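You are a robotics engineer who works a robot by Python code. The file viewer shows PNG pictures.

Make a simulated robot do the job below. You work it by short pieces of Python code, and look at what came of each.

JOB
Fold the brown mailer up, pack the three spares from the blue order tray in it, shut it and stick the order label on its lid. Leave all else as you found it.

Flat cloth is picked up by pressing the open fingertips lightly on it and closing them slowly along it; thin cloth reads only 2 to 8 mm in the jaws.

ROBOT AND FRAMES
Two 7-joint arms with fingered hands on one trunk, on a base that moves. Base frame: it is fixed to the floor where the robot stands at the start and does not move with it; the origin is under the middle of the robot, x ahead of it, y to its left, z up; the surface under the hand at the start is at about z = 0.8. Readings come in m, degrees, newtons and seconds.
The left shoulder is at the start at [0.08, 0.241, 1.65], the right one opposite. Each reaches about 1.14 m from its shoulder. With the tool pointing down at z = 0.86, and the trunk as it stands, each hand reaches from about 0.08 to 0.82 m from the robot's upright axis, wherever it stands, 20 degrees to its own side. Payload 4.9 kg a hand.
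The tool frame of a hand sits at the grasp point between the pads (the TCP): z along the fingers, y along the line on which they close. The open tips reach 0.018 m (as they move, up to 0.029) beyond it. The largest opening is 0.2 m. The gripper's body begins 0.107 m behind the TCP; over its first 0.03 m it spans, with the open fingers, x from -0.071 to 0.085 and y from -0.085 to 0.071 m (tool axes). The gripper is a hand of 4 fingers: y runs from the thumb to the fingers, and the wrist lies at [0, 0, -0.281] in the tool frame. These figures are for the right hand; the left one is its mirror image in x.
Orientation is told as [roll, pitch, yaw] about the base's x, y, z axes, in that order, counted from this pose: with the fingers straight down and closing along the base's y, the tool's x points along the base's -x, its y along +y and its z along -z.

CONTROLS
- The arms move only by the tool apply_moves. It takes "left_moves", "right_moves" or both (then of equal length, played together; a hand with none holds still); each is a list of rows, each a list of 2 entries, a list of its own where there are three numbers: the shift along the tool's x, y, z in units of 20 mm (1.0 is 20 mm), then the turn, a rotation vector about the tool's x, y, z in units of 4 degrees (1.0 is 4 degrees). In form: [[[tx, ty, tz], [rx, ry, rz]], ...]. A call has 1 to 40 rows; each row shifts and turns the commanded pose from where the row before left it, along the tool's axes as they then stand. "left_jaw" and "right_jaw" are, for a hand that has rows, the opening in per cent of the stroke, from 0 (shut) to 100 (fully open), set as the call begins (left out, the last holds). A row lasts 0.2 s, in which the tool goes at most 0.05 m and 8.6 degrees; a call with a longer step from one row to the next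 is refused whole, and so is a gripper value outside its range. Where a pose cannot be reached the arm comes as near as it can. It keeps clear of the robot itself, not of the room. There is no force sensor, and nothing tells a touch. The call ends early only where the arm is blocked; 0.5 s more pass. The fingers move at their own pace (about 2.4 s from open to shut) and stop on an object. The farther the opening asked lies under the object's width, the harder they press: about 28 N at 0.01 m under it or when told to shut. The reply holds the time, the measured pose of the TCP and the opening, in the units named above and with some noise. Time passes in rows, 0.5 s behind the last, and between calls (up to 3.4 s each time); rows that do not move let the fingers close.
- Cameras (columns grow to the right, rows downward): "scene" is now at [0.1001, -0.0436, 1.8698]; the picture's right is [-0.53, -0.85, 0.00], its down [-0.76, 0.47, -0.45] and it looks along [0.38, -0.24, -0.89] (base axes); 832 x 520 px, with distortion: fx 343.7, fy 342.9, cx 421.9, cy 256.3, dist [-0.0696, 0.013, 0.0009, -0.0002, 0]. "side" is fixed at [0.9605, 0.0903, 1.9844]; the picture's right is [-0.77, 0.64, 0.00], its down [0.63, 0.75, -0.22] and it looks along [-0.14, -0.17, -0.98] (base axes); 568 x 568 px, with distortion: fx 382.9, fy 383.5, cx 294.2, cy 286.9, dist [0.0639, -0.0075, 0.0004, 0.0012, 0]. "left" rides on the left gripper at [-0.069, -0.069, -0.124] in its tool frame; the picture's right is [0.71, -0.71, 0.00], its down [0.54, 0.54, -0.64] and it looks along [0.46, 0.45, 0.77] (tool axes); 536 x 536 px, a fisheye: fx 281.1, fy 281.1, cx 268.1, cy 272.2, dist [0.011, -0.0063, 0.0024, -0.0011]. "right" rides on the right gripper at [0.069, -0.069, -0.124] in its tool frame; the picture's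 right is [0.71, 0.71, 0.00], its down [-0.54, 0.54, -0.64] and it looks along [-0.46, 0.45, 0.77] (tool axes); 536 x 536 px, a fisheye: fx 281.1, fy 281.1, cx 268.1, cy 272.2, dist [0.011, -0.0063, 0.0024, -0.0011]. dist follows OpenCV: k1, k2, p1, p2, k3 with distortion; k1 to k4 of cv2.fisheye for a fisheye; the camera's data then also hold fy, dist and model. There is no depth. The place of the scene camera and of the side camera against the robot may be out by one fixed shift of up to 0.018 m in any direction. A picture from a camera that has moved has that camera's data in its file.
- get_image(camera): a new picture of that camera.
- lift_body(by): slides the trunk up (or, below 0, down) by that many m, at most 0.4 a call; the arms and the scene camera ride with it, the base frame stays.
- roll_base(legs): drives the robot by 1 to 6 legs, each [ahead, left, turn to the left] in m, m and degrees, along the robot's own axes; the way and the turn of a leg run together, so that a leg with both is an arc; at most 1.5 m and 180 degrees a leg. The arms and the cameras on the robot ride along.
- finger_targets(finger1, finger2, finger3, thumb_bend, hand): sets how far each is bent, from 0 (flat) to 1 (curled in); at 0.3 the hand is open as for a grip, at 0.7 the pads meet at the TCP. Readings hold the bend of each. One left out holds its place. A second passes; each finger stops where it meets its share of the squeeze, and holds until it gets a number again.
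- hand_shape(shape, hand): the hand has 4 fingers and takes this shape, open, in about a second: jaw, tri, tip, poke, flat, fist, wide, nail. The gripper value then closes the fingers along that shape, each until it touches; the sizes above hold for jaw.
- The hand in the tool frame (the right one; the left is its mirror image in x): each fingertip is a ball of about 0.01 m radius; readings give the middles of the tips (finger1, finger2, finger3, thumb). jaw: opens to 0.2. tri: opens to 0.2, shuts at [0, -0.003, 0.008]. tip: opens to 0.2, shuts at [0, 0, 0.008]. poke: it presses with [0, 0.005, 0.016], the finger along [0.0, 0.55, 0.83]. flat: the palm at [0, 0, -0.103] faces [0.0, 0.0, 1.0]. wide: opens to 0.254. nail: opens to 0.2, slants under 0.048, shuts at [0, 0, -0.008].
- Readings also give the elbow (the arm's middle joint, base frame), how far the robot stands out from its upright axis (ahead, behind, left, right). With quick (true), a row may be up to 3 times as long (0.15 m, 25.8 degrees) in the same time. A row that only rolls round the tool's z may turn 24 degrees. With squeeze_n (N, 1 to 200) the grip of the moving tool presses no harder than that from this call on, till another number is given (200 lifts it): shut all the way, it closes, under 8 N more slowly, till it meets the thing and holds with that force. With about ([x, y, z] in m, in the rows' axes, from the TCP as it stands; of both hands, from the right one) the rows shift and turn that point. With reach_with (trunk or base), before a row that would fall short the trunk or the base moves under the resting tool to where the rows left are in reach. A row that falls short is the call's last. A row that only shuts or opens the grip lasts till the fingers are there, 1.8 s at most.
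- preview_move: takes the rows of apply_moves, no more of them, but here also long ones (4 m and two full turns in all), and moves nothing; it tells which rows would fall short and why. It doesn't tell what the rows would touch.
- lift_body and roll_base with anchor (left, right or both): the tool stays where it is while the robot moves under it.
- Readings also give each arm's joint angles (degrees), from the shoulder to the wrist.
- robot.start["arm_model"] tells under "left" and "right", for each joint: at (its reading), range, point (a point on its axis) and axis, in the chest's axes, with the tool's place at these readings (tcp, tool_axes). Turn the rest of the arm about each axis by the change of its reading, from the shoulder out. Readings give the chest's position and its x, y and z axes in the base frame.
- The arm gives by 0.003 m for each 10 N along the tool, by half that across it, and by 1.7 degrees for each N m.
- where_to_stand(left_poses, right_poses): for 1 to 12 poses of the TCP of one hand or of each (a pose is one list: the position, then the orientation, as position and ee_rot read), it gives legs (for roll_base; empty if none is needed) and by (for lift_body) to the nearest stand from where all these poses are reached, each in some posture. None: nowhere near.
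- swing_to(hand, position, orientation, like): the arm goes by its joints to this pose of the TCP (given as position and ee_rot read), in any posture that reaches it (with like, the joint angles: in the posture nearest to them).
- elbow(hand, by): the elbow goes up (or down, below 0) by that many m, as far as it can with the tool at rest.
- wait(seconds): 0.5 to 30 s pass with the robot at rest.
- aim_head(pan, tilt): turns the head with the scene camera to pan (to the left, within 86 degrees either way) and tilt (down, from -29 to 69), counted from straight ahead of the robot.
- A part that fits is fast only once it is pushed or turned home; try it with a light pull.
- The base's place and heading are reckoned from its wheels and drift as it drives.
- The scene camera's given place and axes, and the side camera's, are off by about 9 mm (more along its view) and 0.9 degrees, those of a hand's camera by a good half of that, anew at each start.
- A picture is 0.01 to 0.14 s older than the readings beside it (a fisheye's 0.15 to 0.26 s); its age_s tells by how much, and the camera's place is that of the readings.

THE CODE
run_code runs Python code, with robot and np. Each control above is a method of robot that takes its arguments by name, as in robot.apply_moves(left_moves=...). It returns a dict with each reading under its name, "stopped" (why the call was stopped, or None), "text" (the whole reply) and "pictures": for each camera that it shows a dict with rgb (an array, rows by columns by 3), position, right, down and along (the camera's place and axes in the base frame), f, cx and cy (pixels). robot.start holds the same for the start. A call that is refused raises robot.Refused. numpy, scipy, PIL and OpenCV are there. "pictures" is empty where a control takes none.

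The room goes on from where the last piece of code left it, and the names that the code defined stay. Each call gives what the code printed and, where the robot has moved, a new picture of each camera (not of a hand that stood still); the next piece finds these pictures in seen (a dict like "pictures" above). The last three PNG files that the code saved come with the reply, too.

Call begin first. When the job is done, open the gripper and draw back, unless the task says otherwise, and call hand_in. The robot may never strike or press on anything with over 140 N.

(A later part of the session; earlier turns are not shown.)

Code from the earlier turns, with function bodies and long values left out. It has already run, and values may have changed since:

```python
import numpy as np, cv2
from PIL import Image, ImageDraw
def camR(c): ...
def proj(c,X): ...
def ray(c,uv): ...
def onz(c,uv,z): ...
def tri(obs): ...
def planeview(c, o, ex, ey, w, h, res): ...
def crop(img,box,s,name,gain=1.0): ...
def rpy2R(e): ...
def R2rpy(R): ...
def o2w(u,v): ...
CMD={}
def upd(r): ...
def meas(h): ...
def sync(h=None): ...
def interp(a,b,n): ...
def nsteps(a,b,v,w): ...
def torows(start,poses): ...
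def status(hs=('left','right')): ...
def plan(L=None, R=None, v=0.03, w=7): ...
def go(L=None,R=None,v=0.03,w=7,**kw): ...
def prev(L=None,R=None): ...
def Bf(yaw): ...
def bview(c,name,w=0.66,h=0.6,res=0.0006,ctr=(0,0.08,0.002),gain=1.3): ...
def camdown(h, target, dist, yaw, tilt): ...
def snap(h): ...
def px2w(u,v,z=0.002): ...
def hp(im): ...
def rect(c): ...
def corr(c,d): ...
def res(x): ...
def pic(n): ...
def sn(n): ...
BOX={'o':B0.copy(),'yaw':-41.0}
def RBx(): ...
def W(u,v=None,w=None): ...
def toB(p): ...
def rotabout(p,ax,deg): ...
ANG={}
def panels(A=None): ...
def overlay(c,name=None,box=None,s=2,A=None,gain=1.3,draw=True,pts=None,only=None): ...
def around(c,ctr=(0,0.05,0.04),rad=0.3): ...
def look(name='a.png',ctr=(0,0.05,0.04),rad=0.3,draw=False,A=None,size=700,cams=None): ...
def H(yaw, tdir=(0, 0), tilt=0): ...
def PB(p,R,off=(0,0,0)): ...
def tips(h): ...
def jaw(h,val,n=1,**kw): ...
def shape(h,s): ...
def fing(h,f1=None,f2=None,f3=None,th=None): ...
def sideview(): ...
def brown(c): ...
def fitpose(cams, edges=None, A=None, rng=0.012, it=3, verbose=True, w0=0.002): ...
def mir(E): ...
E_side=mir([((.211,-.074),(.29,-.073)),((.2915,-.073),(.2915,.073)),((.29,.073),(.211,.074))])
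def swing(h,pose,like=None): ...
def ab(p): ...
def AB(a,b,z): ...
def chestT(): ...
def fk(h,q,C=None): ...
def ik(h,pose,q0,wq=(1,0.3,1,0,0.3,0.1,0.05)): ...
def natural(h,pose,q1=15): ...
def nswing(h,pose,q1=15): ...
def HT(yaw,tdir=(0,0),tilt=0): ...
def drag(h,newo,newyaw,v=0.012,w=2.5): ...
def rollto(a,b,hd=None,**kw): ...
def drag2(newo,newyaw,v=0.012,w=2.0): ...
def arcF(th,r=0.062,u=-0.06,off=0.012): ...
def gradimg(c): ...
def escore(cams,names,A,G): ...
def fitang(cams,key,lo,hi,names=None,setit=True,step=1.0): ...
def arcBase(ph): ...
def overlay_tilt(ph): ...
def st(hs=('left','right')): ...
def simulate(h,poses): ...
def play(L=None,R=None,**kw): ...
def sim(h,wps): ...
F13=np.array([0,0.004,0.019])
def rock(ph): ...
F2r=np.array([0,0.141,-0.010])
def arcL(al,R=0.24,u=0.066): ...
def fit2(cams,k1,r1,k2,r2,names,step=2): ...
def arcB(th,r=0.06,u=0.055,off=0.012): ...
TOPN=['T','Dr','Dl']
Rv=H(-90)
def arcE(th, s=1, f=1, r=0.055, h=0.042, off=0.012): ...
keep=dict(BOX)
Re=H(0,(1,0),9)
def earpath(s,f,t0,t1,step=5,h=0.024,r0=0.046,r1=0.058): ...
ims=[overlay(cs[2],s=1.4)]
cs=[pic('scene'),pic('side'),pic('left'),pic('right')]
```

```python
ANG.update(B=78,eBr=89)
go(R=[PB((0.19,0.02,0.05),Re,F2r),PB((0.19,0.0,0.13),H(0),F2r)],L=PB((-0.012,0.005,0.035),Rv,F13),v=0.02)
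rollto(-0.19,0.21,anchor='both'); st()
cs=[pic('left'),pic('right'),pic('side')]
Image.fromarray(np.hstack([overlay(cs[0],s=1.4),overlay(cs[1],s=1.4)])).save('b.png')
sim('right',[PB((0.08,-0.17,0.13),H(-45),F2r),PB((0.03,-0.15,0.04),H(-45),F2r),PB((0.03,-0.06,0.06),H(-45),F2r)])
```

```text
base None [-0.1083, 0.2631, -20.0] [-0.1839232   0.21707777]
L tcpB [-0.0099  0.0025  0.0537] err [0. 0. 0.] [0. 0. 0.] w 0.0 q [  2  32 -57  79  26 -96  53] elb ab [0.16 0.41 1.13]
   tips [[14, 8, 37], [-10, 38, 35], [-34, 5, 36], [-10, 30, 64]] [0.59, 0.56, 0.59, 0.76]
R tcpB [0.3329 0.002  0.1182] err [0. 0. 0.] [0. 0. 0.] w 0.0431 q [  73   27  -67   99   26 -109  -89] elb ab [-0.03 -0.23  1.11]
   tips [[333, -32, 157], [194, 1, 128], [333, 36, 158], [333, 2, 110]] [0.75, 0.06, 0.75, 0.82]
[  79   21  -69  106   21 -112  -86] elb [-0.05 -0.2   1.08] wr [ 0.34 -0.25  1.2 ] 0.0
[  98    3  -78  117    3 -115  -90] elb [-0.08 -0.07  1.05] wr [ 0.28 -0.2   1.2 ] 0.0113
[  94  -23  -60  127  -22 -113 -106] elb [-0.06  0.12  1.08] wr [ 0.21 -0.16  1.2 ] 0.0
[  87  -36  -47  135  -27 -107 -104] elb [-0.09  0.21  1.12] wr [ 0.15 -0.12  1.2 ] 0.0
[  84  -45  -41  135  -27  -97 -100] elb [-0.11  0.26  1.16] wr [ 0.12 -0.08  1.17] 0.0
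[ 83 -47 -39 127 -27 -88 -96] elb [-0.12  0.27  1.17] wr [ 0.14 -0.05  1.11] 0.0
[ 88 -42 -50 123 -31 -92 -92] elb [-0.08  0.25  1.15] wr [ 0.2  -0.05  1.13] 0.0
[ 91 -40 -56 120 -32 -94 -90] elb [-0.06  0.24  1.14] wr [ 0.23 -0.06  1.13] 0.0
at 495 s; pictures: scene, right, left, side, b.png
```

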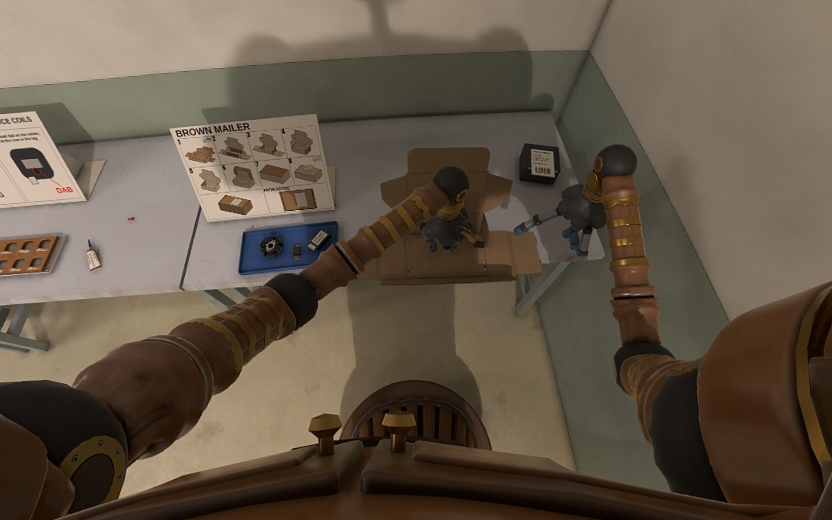

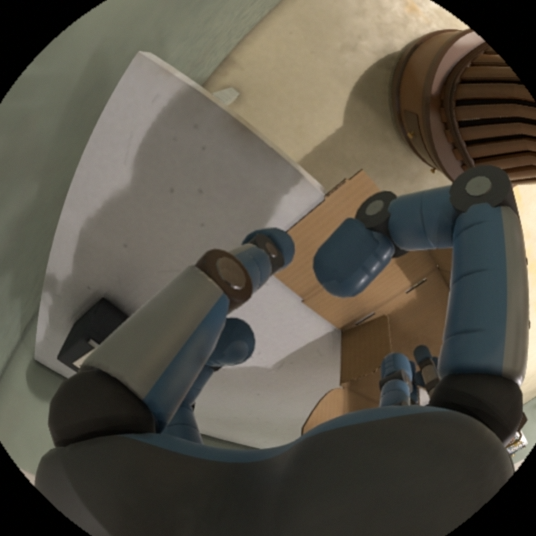

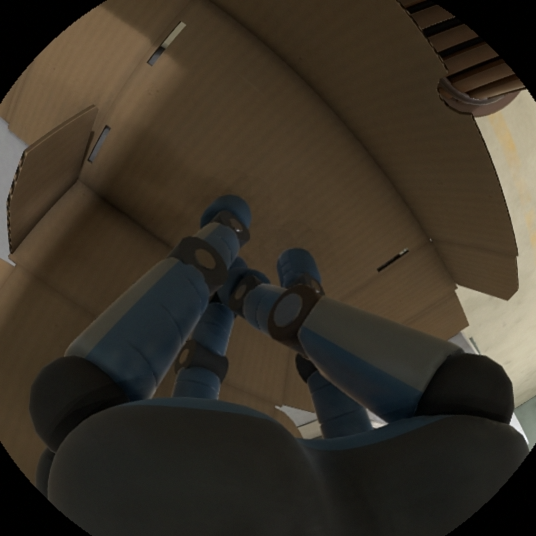

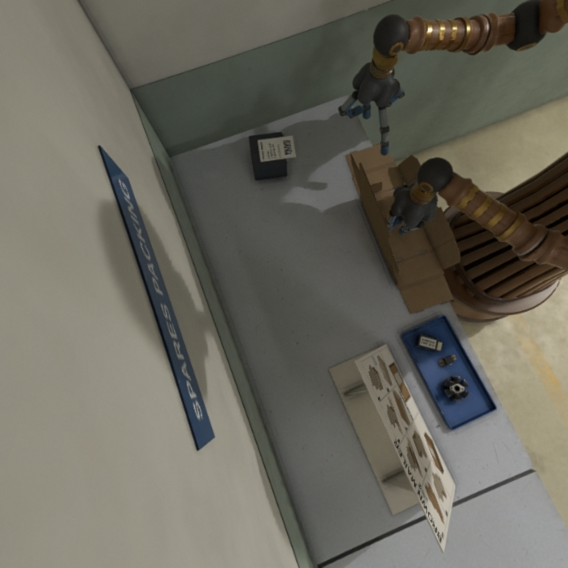

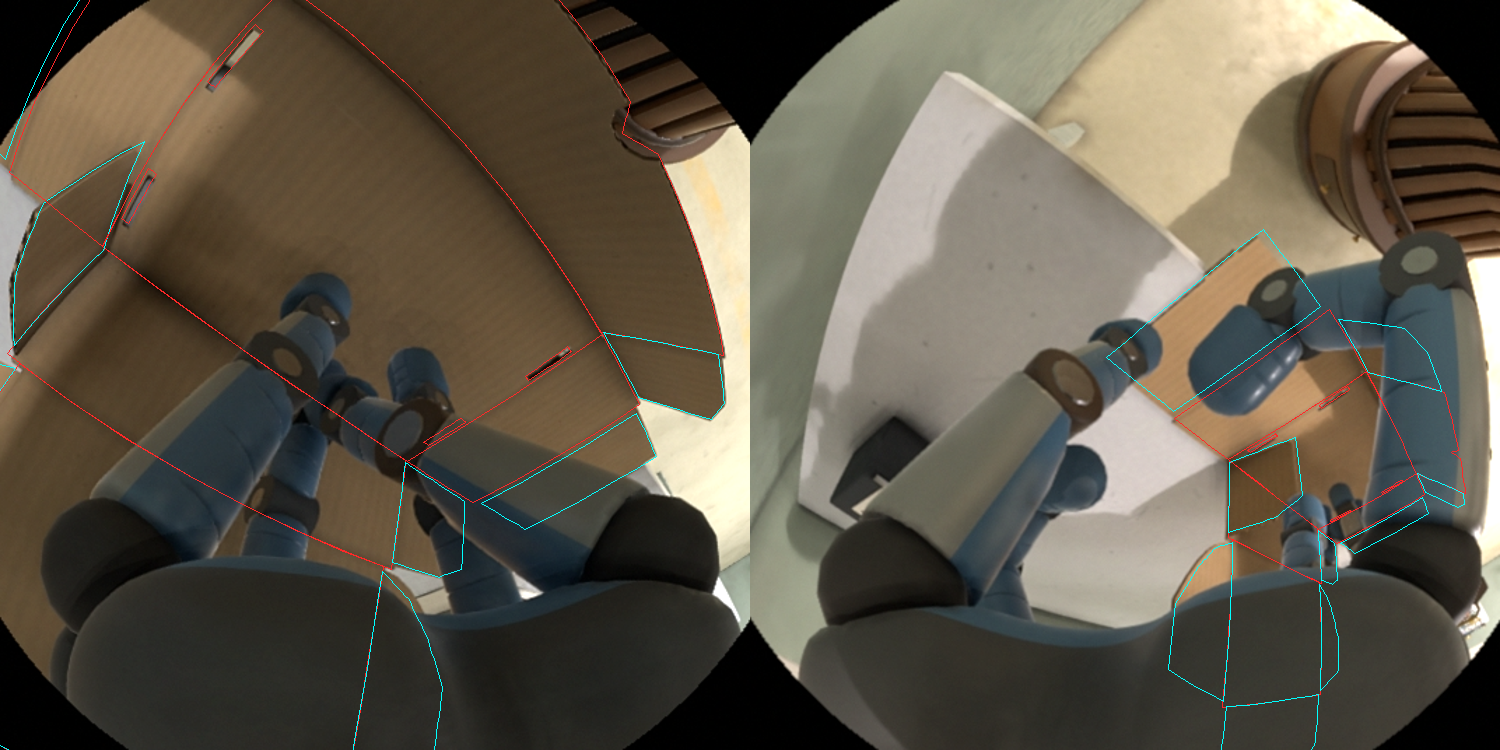

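```python
rollto(-0.26,0.21,anchor='both')
go(R=PB((0.15,-0.06,0.12),H(-15),F2r),v=0.02)
r=upd(robot.elbow(hand='right',by=0.05)); sync('right'); st()
sim('right',[PB((0.08,-0.16,0.11),H(-40),F2r),PB((0.03,-0.15,0.04),H(-45),F2r),PB((0.03,-0.06,0.06),H(-45),F2r)])
```

```text
base None [-0.1882, 0.2791, -19.9] [-0.2648733   0.20774548]
L tcpB [-0.0102  0.0013  0.0538] err [-0.7 -0.9  0.3] [0.1 0.  0. ] w 0.0 q [ -2  39 -53  66  30 -91  48] elb ab [0.12 0.39 1.17]
   tips [[14, 7, 37], [-11, 37, 35], [-34, 4, 36], [-10, 29, 64]] [0.59, 0.56, 0.59, 0.76]
R tcpB [ 0.2858 -0.0967  0.1126] err [0. 0. 0.] [0. 0. 0.] w 0.0431 q [  82   33  -87  106   34 -104  -59] elb ab [-0.13 -0.28  1.12]
   tips [[277, -129, 152], [152, -62, 123], [295, -64, 152], [286, -97, 104]] [0.75, 0.06, 0.75, 0.82]
[  88   29  -91  111   30 -107  -55] elb [-0.15 -0.26  1.1 ] wr [ 0.25 -0.19  1.19] 0.0
[ 105   24 -108  120   24 -110  -46] elb [-0.2  -0.21  1.08] wr [ 0.19 -0.15  1.19] 0.0
[ 107   33 -124  127   28 -105  -22] elb [-0.23 -0.26  1.11] wr [ 0.14 -0.09  1.18] 0.0213
[ 107   32 -129  122   25 -100  -14] elb [-0.23 -0.25  1.1 ] wr [ 0.14 -0.07  1.14] 0.0013
[ 104   27 -125  117   22 -100  -15] elb [-0.21 -0.22  1.09] wr [ 0.17 -0.05  1.12] 0.0
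[  93   19 -108  111   19 -104  -23] elb [-0.16 -0.18  1.07] wr [ 0.23 -0.06  1.13] 0.0
[  93   19 -108  111   19 -104  -23] elb [-0.16 -0.18  1.07] wr [ 0.23 -0.06  1.13] 0.0
at 500 s; pictures: scene, right, side
```

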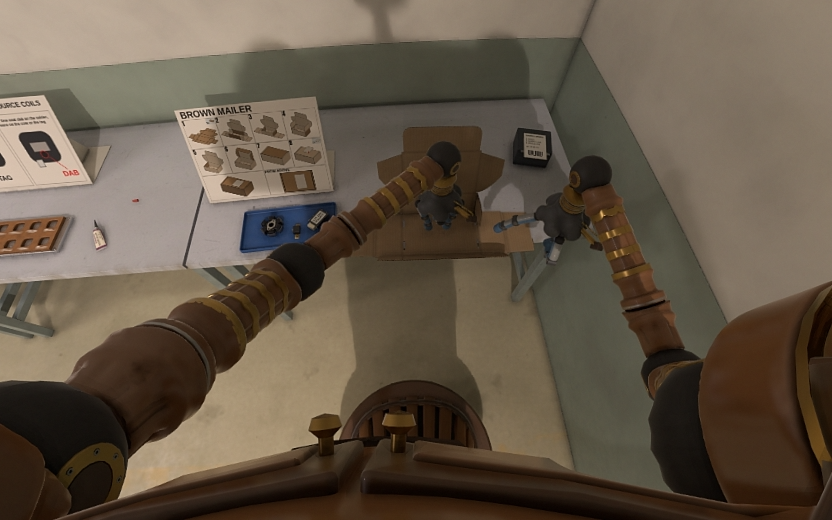

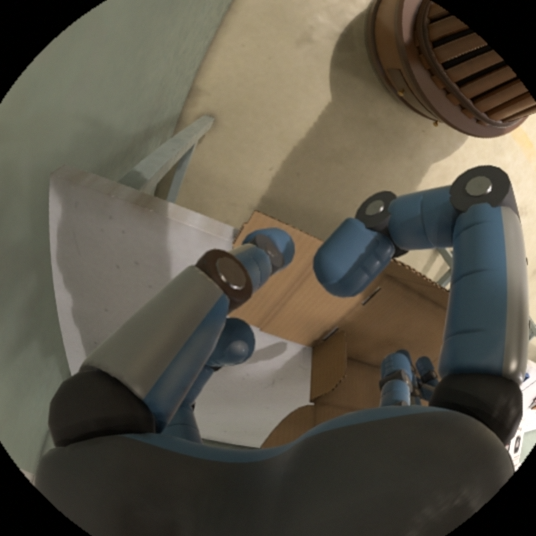

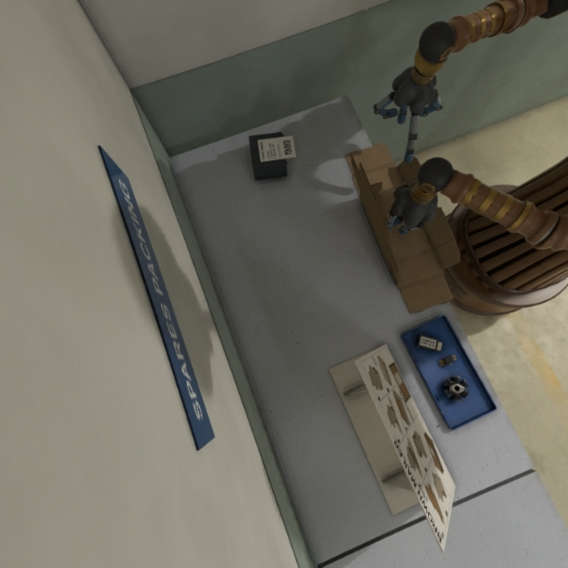

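```python
shape('left','flat')
go(L=PB((0.0,0.008,0.03),Rv,F13),R=PB((0.08,-0.155,0.10),H(-38),F2r),v=0.02); go(L=PB((0.0,0.008,0.006),Rv,F13),v=0.005)
go(R=PB((0.03,-0.145,0.04),H(-45),F2r),v=0.02)
cl=pic('left'); overlay(cl,'c.png',s=1.4)
play(R=[PB(arcF(t,r=0.058,u=0.025),H(-45),F2r) for t in range(45,116,4)]); st()
cs=[pic('scene'),pic('side'),pic('left'),pic('right')]; fitang(cs,'F',100,135,['F','eFl','eFr'])
Image.fromarray(np.hstack([overlay(cs[2],s=1.4),overlay(cs[3],s=1.4)])).save('b.png'); look('a.png',rad=0.22,ctr=(0.0,-0.03,0.05),draw=True)
```

```text
L tcpB [-0.0007  0.0056  0.033 ] err [-0.7  1.6  8. ] [ 1.2 -0.1  0.4] w 0.0 q [ -5  39 -53  61  30 -87  48] elb ab [0.12 0.37 1.17]
   tips [[23, 12, 16], [-2, 39, 15], [-25, 9, 15], [-1, 31, 42]] [0.59, 0.57, 0.59, 0.76]
R tcpB [ 0.1254 -0.1693  0.0478] err [ 0.7 -2.2 -1.3] [-0.4 -0.1  0.6] w 0.0431 q [  78   39 -113  112   36  -94   -2] elb ab [-0.11 -0.3   1.14]
   tips [[102, -193, 87], [28, -72, 55], [149, -145, 87], [126, -169, 39]] [0.75, 0.11, 0.75, 0.82]
F [(111.0, 391.4)] med 279.0
at 510 s; pictures: scene, right, left, side, c.png, b.png, a.png
```

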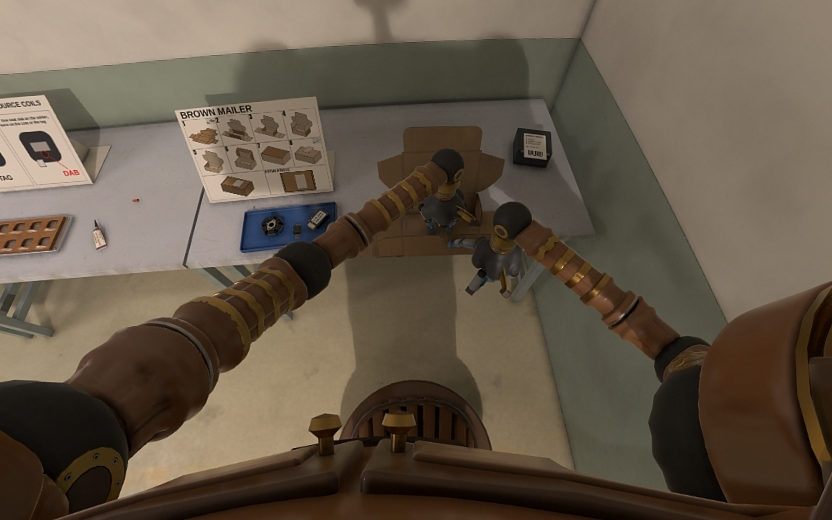

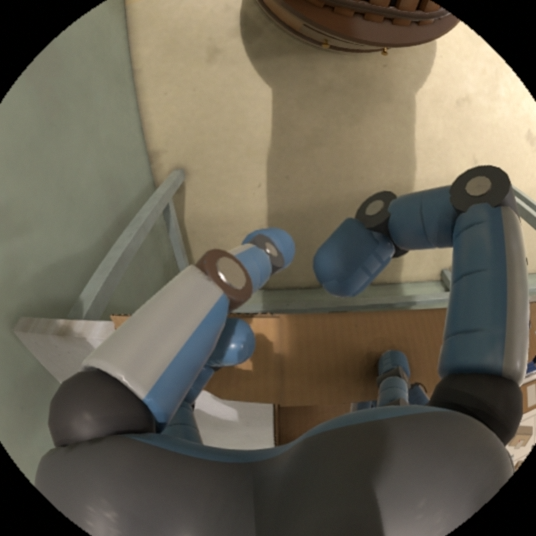

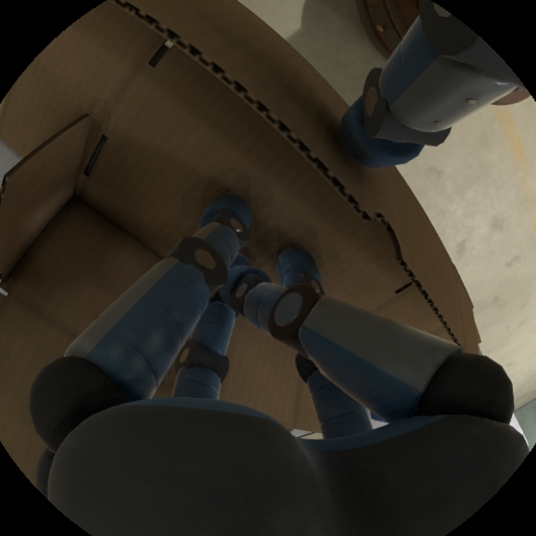

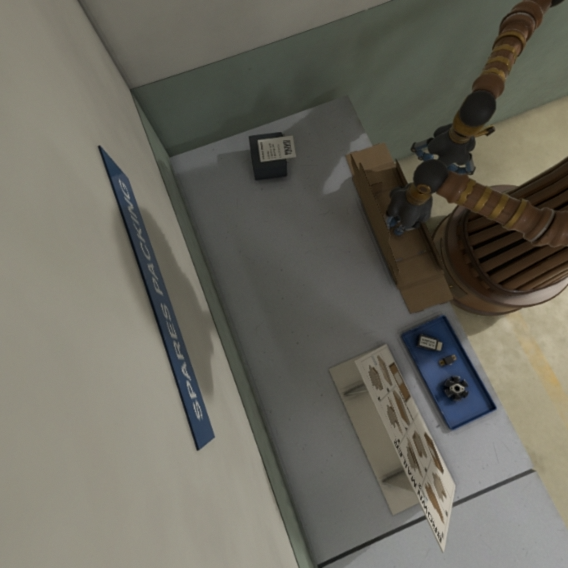

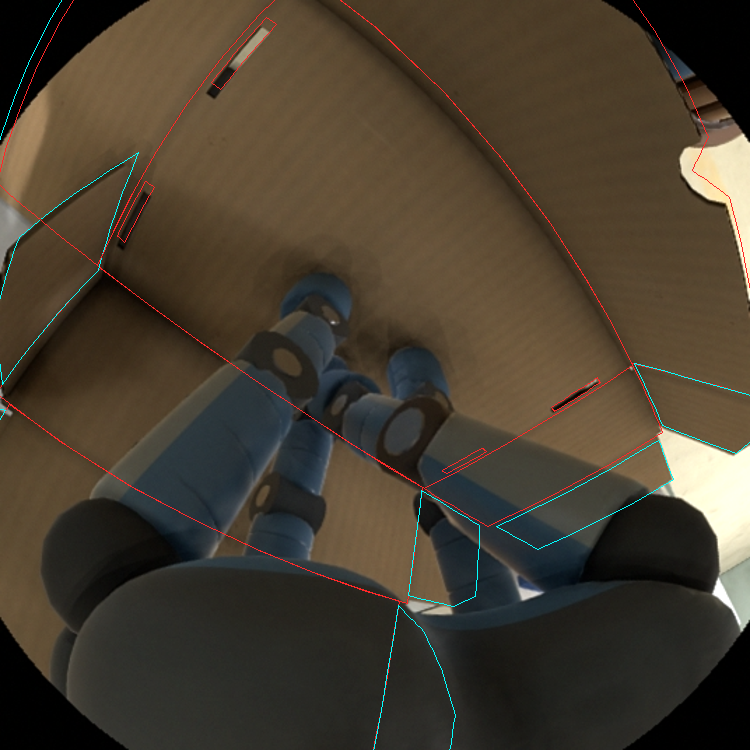

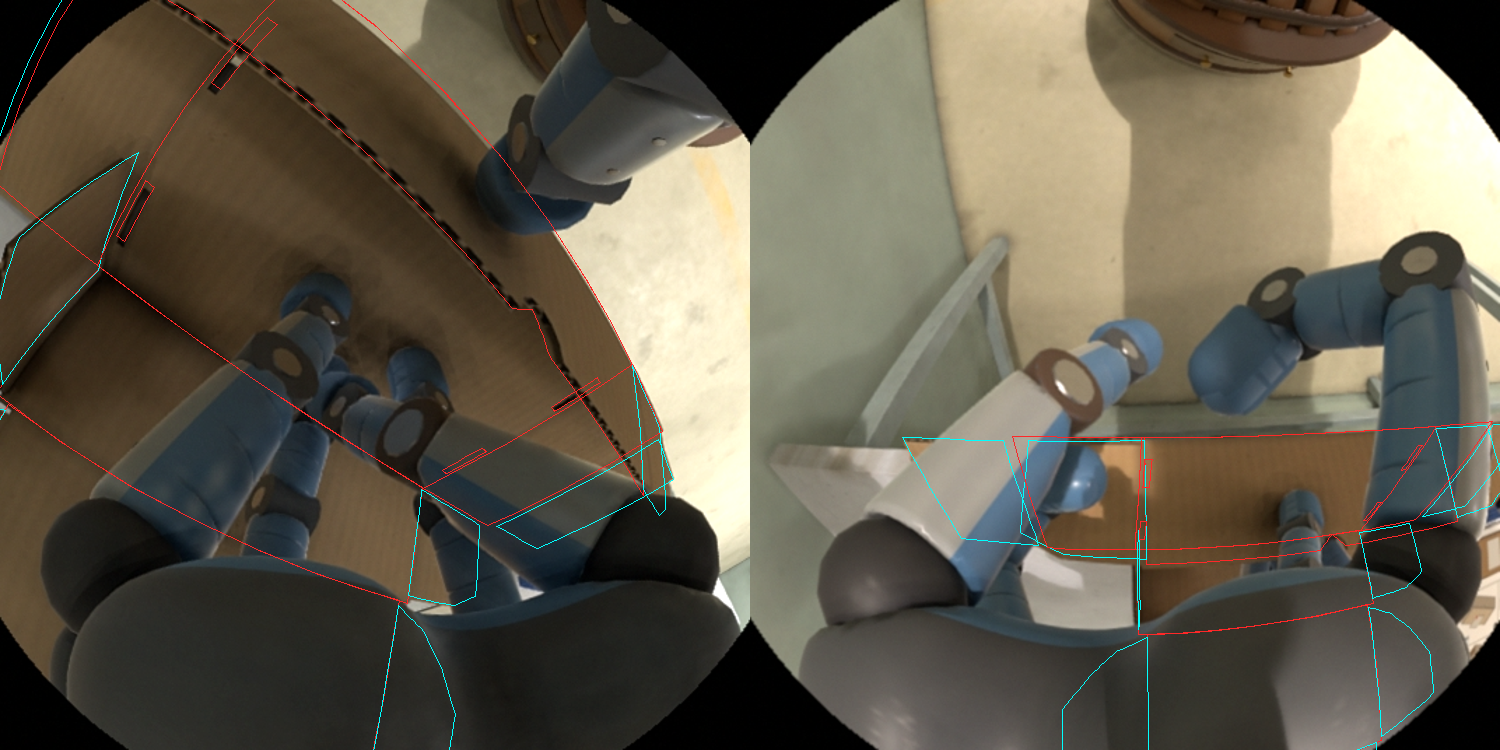

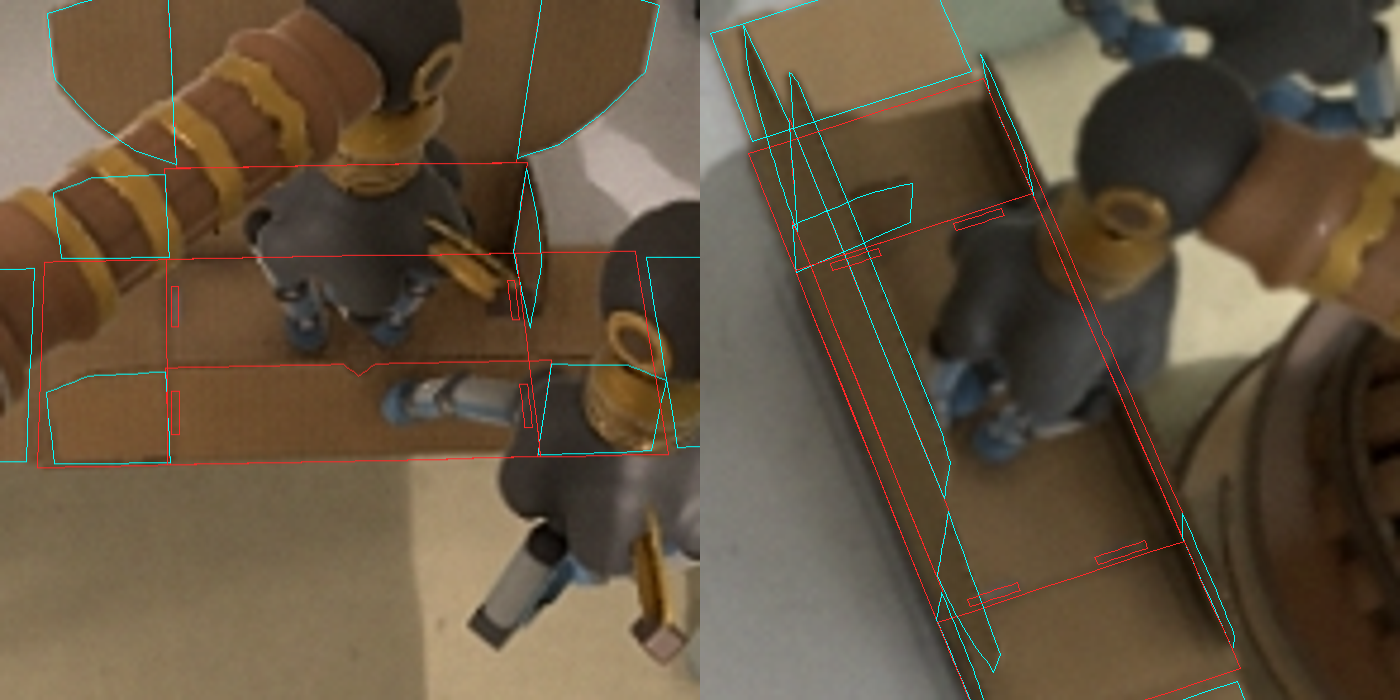

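```python
BOX['o']=W(0,0.002,0)
play(R=[PB(arcF(t,r=0.058,u=0.025),H(-45),F2r) for t in range(113,128,2)]); st()
cs=[pic('left'),pic('right')]; fitang(cs[:1],'F',110,140,['F']); im1=overlay(cs[0],s=1.4)
play(R=[PB(arcF(t,r=0.058,u=0.025),H(-45),F2r) for t in range(120,66,-7)])
cs=[pic('scene'),pic('side'),pic('left'),pic('right')]; fitang(cs[2:3],'F',70,110,['F']); fitang(cs,'F',70,110,['F','eFl','eFr'])
Image.fromarray(np.hstack([im1,overlay(cs[2],s=1.4)])).save('b.png')
```

```text
L tcpB [-0.0008  0.0036  0.033 ] err [-0.8  1.6  8. ] [ 1.2 -0.1  0.4] w 0.0 q [ -5  39 -53  61  30 -87  48] elb ab [0.12 0.37 1.17]
   tips [[23, 10, 16], [-2, 37, 15], [-25, 6, 15], [-1, 29, 42]] [0.59, 0.57, 0.59, 0.76]
R tcpB [ 0.1243 -0.1553  0.0447] err [-0.4 -1.9  0.2] [0.1 0.5 0.6] w 0.0431 q [  76   39 -110  109   36  -92   -3] elb ab [-0.1  -0.29  1.14]
   tips [[101, -179, 84], [25, -62, 54], [148, -131, 84], [124, -155, 36]] [0.75, 0.12, 0.75, 0.82]
F [(127.0, 70.4), (138.0, 39.7)] med 36.2
F [(97.0, 87.4), (84.0, 83.8), (70.0, 49.4)] med 50.8
F [(84.0, 353.2), (110.0, 260.0), (70.0, 229.1)] med 258.3
at 515 s; pictures: scene, right, side, b.png
```

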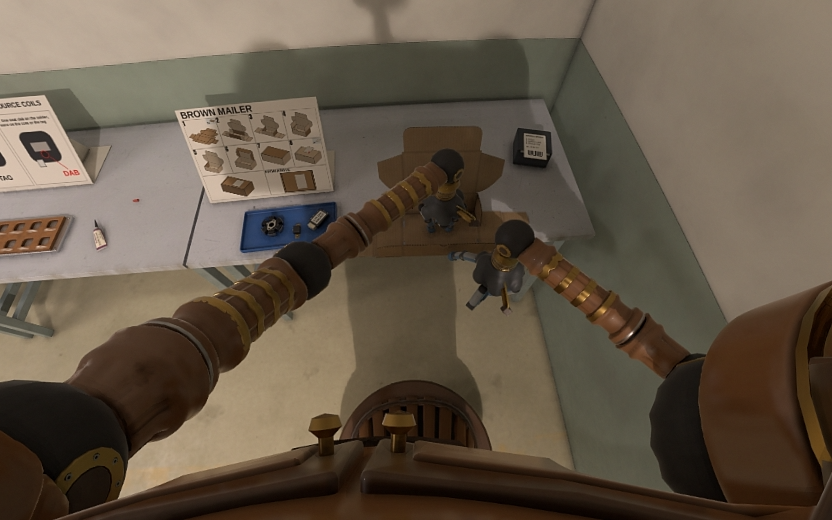

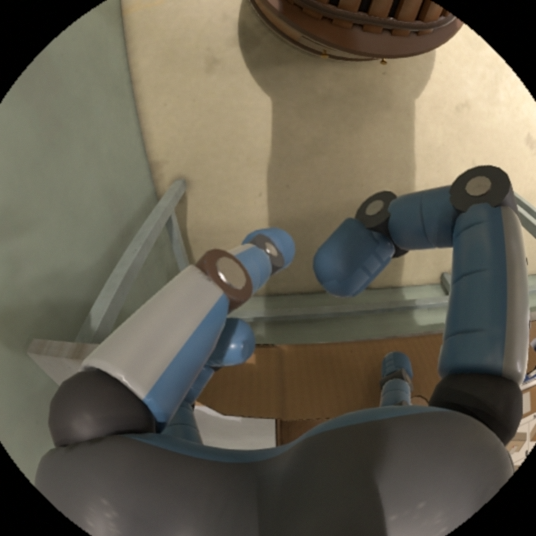

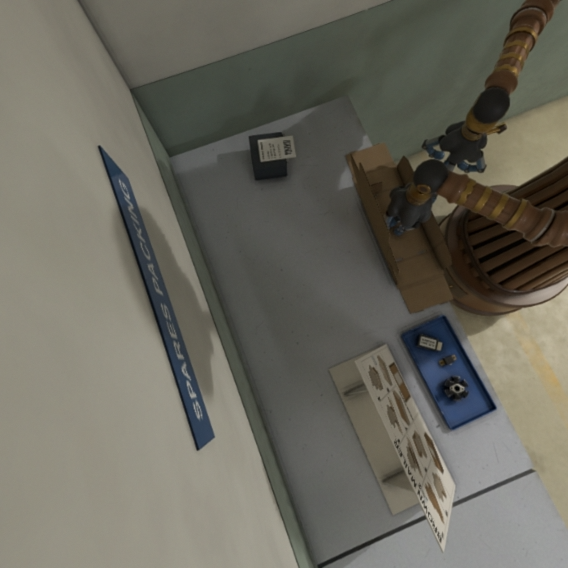

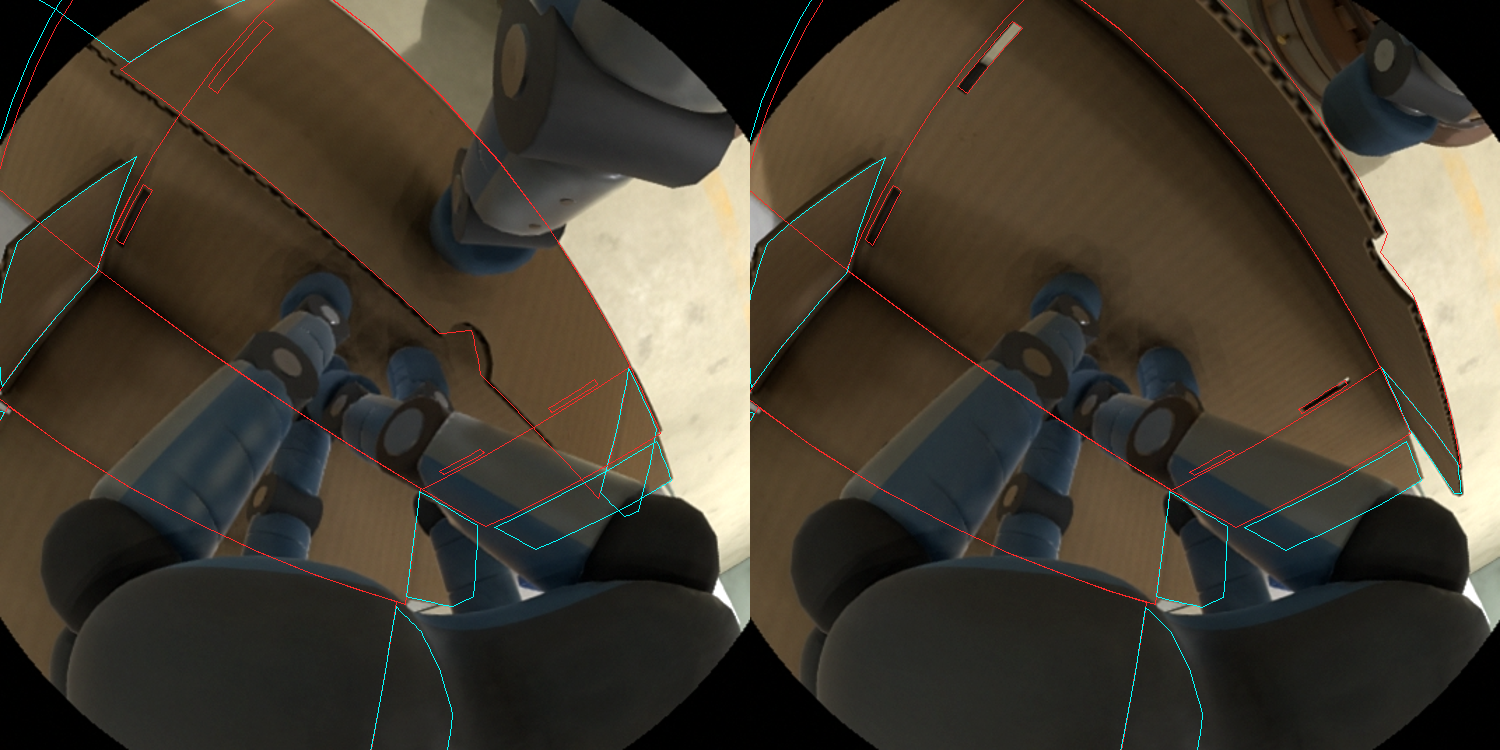

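```python
play(R=[PB(arcF(t,r=0.058,u=0.025),H(-45),F2r) for t in list(range(76,126,6))+[128,131]])
cs=[pic('left')]; fitang(cs[:1],'F',115,140,['F'])
play(R=[PB(arcF(t,r=0.058,u=0.025),H(-45),F2r) for t in range(124,66,-7)])
cs=[pic('scene'),pic('side'),pic('left'),pic('right')]; fitang(cs,'F',78,96,['F','eFl','eFr'])
Re=H(-10,(1,0),9)
go(R=[PB((0.10,-0.125,0.04),H(-25),F2r),PB((0.165,-0.112,0.028),Re,F2r)],v=0.015); st(['right'])
play(R=[PB(p,Re,F2r) for p in earpath(1,-1,-8,130,4.5,h=0.026)]); st(['right'])
cs=[pic('scene'),pic('side'),pic('left'),pic('right')]; fitang(cs,'F',70,96,['F','eFl']); fitang(cs,'eFr',105,140); ims=[overlay(cs[2],s=1.4)]
play(R=[PB(p,Re,F2r) for p in earpath(1,-1,125,60,8)]); 
cs=[pic('scene'),pic('side'),pic('left'),pic('right')]; fitang(cs,'F',70,96,['F','eFl']); fitang(cs,'eFr',70,110); ims.append(overlay(cs[2],s=1.4))
Image.fromarray(np.hstack(ims)).save('b.png'); look('a.png',rad=0.2,ctr=(0.1,0.0,0.05),draw=True)
```

```text
F [(132.0, 78.6)] med 45.2
F [(95.0, 344.8)] med 252.8
Traceback (most recent call last):
  File "code65", line 7, in <module>
    go(R=[PB((0.10,-0.125,0.04),H(-25),F2r),PB((0.165,-0.112,0.028),Re,F2r)],v=0.015); st(['right'])
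    ~~^^^^^^^^^^^^^^^^^^^^^^^^^^^^^^^^^^^^^^^^^^^^^^^^^^^^^^^^^^^^^^^^^^^^^^^^^^^^^^^
RuntimeError: right elbow/wrist would come near the wall: -0.393 -0.184
at 520 s; pictures: scene, side
```

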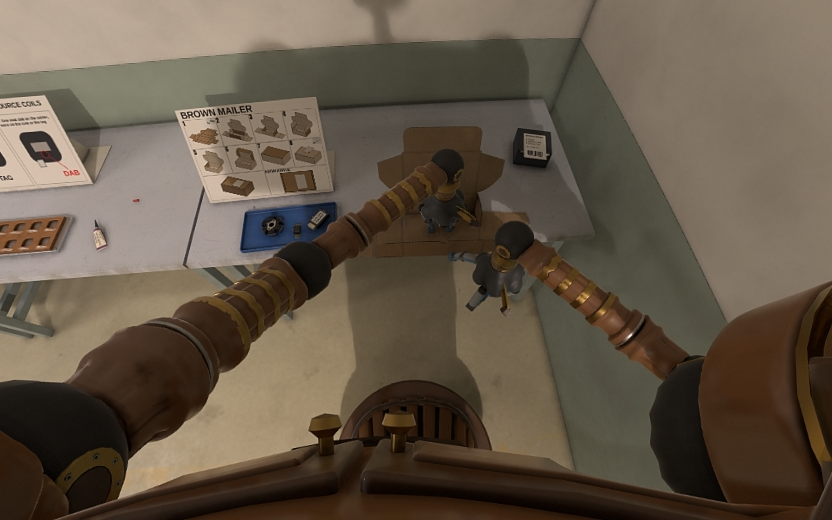

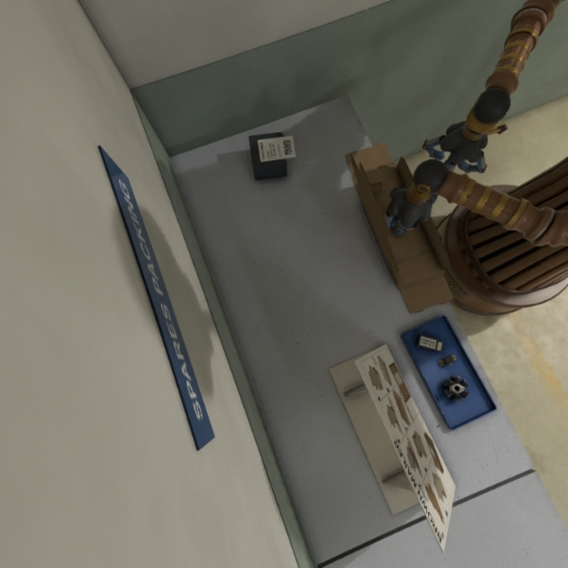

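```python
cl=pic('left'); fitang([cl],'F',80,94,['F']); Image.fromarray(np.hstack([overlay(cl,s=1.4,A={'F':88}),overlay(cl,s=1.4,A={'F':94})])).save('b.png')
r=upd(robot.elbow(hand='right',by=-0.05)); sync('right'); st(['right'])
sim('right',[PB((0.10,-0.125,0.04),H(-25),F2r),PB((0.165,-0.112,0.028),Re,F2r),PB((0.09,-0.03,0.028),Re,F2r)])
```

```text
F [(94.0, 53.2), (84.0, 21.3)] med 18.5
R tcpB [ 0.1256 -0.2129  0.039 ] err [0. 0. 0.] [0. 0. 0.] w 0.0431 q [  98   28 -122  116   24  -99  -13] elb ab [-0.19 -0.23  1.09]
   tips [[102, -237, 78], [26, -115, 48], [150, -189, 78], [126, -213, 31]] [0.75, 0.01, 0.75, 0.82]
[  97   31 -119  114   27  -97  -21] elb [-0.19 -0.25  1.1 ] wr [ 0.19 -0.08  1.12] 0.0
[  96   34 -116  112   30  -95  -29] elb [-0.19 -0.28  1.12] wr [ 0.19 -0.12  1.12] 0.0
[  94   38 -114  110   34  -92  -37] elb [-0.19 -0.3   1.13] wr [ 0.2  -0.15  1.11] 0.0
[  91   40 -112  108   34  -92  -42] elb [-0.17 -0.31  1.14] wr [ 0.22 -0.16  1.12] 0.0
[  87   42 -110  106   34  -92  -46] elb [-0.15 -0.33  1.16] wr [ 0.23 -0.17  1.12] 0.0
[  84   45 -108  103   34  -92  -50] elb [-0.13 -0.34  1.17] wr [ 0.25 -0.18  1.12] 0.0
[  78   44 -105  100   34  -92  -49] elb [-0.1  -0.33  1.17] wr [ 0.28 -0.16  1.12] 0.0
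[  71   43 -100   97   34  -93  -48] elb [-0.07 -0.31  1.16] wr [ 0.31 -0.14  1.12] 0.0
[ 65  43 -96  93  35 -93 -46] elb [-0.04 -0.3   1.17] wr [ 0.33 -0.12  1.12] 0.0
[ 65  43 -96  93  35 -93 -46] elb [-0.04 -0.3   1.17] wr [ 0.33 -0.12  1.12] 0.0
at 522 s; pictures: scene, side, b.png
```

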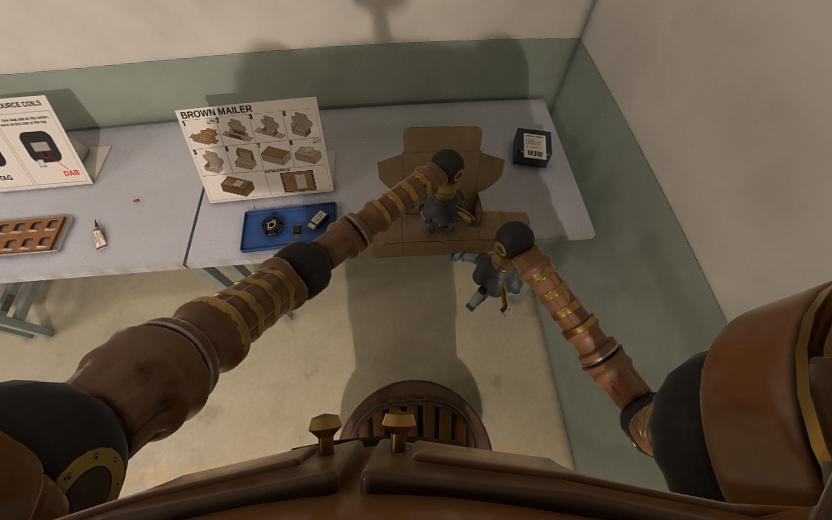

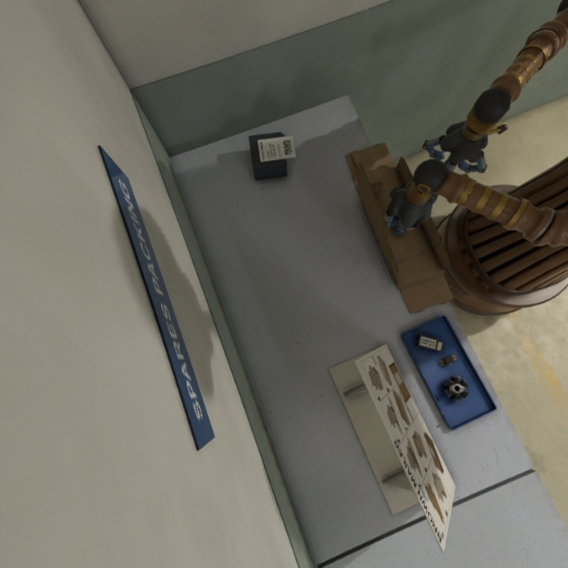

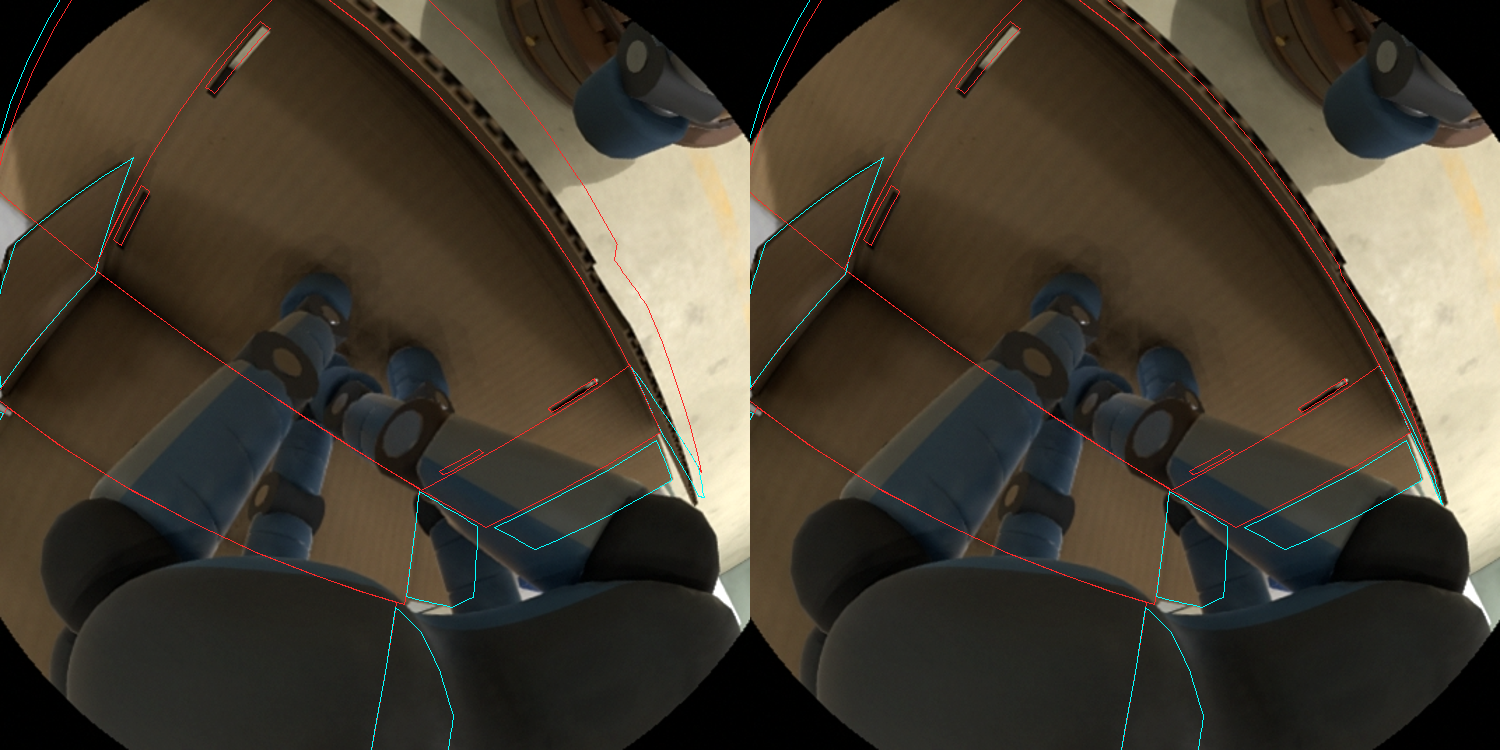

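```python
go(R=[PB((0.10,-0.125,0.04),H(-25),F2r),PB((0.165,-0.112,0.028),Re,F2r)],v=0.015); st(['right'])
play(R=[PB(p,Re,F2r) for p in earpath(1,-1,-8,130,4.5,h=0.026)]); st(['right'])
cs=[pic('scene'),pic('side'),pic('left'),pic('right')]; fitang(cs[2:3],'F',76,96,['F']); fitang(cs,'eFr',105,140); ims=[overlay(cs[2],s=1.4)]
play(R=[PB(p,Re,F2r) for p in earpath(1,-1,125,60,8)]); 
cs=[pic('scene'),pic('side'),pic('left'),pic('right')]; fitang(cs[2:3],'F',76,96,['F']); fitang(cs,'eFr',70,110); ims.append(overlay(cs[2],s=1.4))
Image.fromarray(np.hstack(ims)).save('b.png'); look('a.png',rad=0.2,ctr=(0.1,0.0,0.05),draw=True)
```

```text
WARN right elbow b [-0.11868216 -0.36883124  1.2048    ]
R tcpB [ 0.3036 -0.1339  0.039 ] err [-0.1  2.5 -0.8] [ 0.2  0.  -0.3] w 0.0431 q [  81   51 -112  104   39  -87  -44] elb ab [-0.12 -0.37  1.2 ]
   tips [[291, -167, 77], [166, -110, 27], [303, -101, 79], [305, -134, 31]] [0.75, 0.01, 0.75, 0.82]
Traceback (most recent call last):
  File "code67", line 3, in <module>
    play(R=[PB(p,Re,F2r) for p in earpath(1,-1,-8,130,4.5,h=0.026)]); st(['right'])
    ~~~~^^^^^^^^^^^^^^^^^^^^^^^^^^^^^^^^^^^^^^^^^^^^^^^^^^^^^^^^^^^^
RuntimeError: right elbow/wrist would come near the wall: -0.366 -0.190
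at 525 s; pictures: scene, right, side
```

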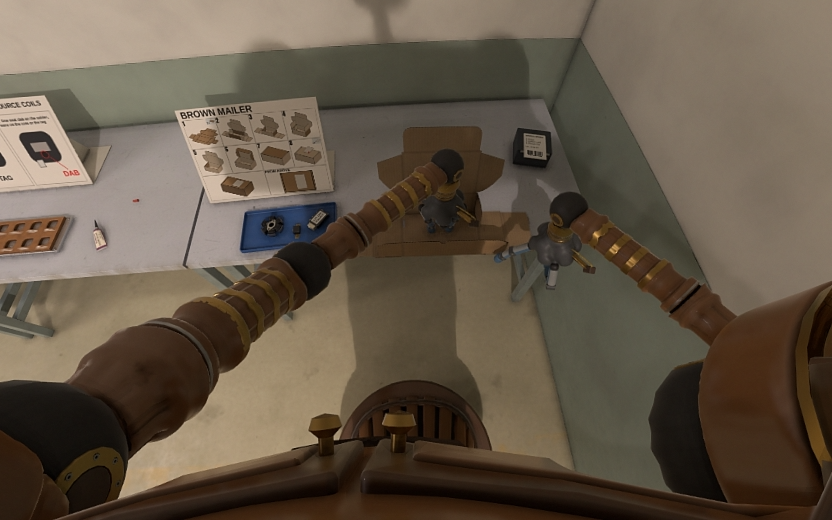

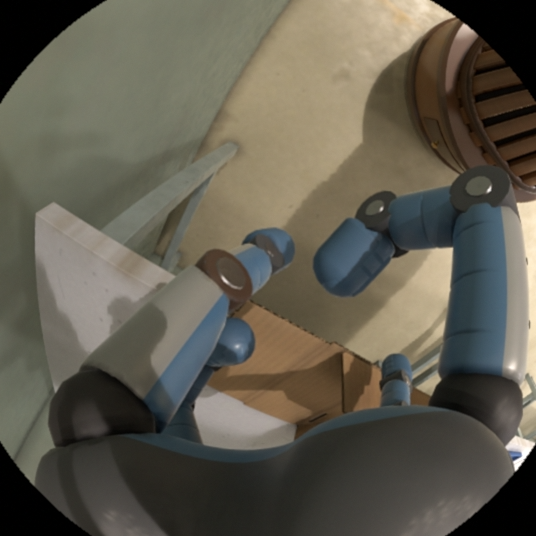

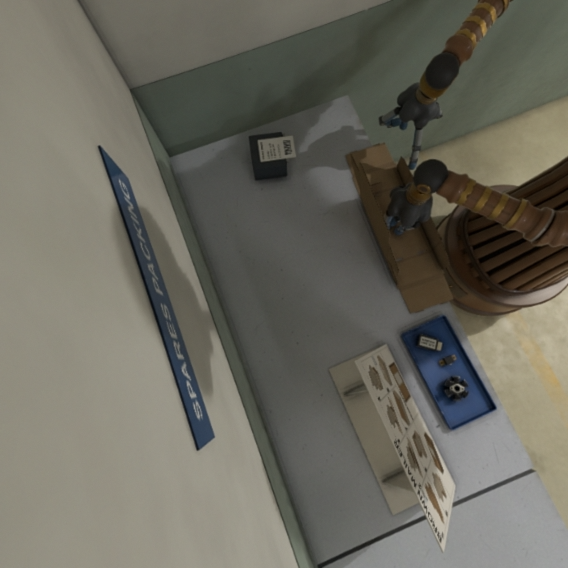

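```python
def elb(h,by):
    c=CMD[h]; r=upd(robot.elbow(hand=h,by=by)); sync(h); print(h,'elbow',np.round(ab(np.array(r[h+'_elbow'])),2),np.round(r[h+'_joint angles']))
elb('right',-0.10)
play(R=[PB(p,Re,F2r) for p in earpath(1,-1,-8,130,4.5,h=0.026)]); st(['right'])
cs=[pic('scene'),pic('side'),pic('left'),pic('right')]; fitang(cs[2:3],'F',76,96,['F']); fitang(cs,'eFr',105,140); ims=[overlay(cs[2],s=1.4)]
play(R=[PB(p,Re,F2r) for p in earpath(1,-1,125,60,8)]); 
cs=[pic('scene'),pic('side'),pic('left'),pic('right')]; fitang(cs[2:3],'F',76,96,['F']); fitang(cs,'eFr',70,110); ims.append(overlay(cs[2],s=1.4))
Image.fromarray(np.hstack(ims)).save('b.png'); look('a.png',rad=0.2,ctr=(0.1,0.0,0.05),draw=True)
```

```text
right elbow [-0.16 -0.25  1.1 ] [ 91.  29. -99. 104.  20. -99. -66.]
R tcpB [ 0.2278 -0.0535  0.036 ] err [-1.3 -0.1  1.2] [-0.2  0.1  0. ] w 0.0431 q [ 65  30 -84  93  22 -99 -58] elb ab [-0.06 -0.23  1.12]
   tips [[216, -86, 74], [88, -35, 26], [228, -20, 76], [229, -53, 28]] [0.75, 0.0, 0.75, 0.82]
F [(86.0, 66.1), (96.0, 57.3)] med 44.3
eFr [(135.0, 97.9), (109.0, 83.7)] med 76.3
F [(84.0, 66.8), (96.0, 57.1)] med 45.5
eFr [(92.0, 94.1), (73.0, 54.1), (106.0, 47.7)] med 50.0
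at 536 s; pictures: scene, right, side, b.png, a.png
```

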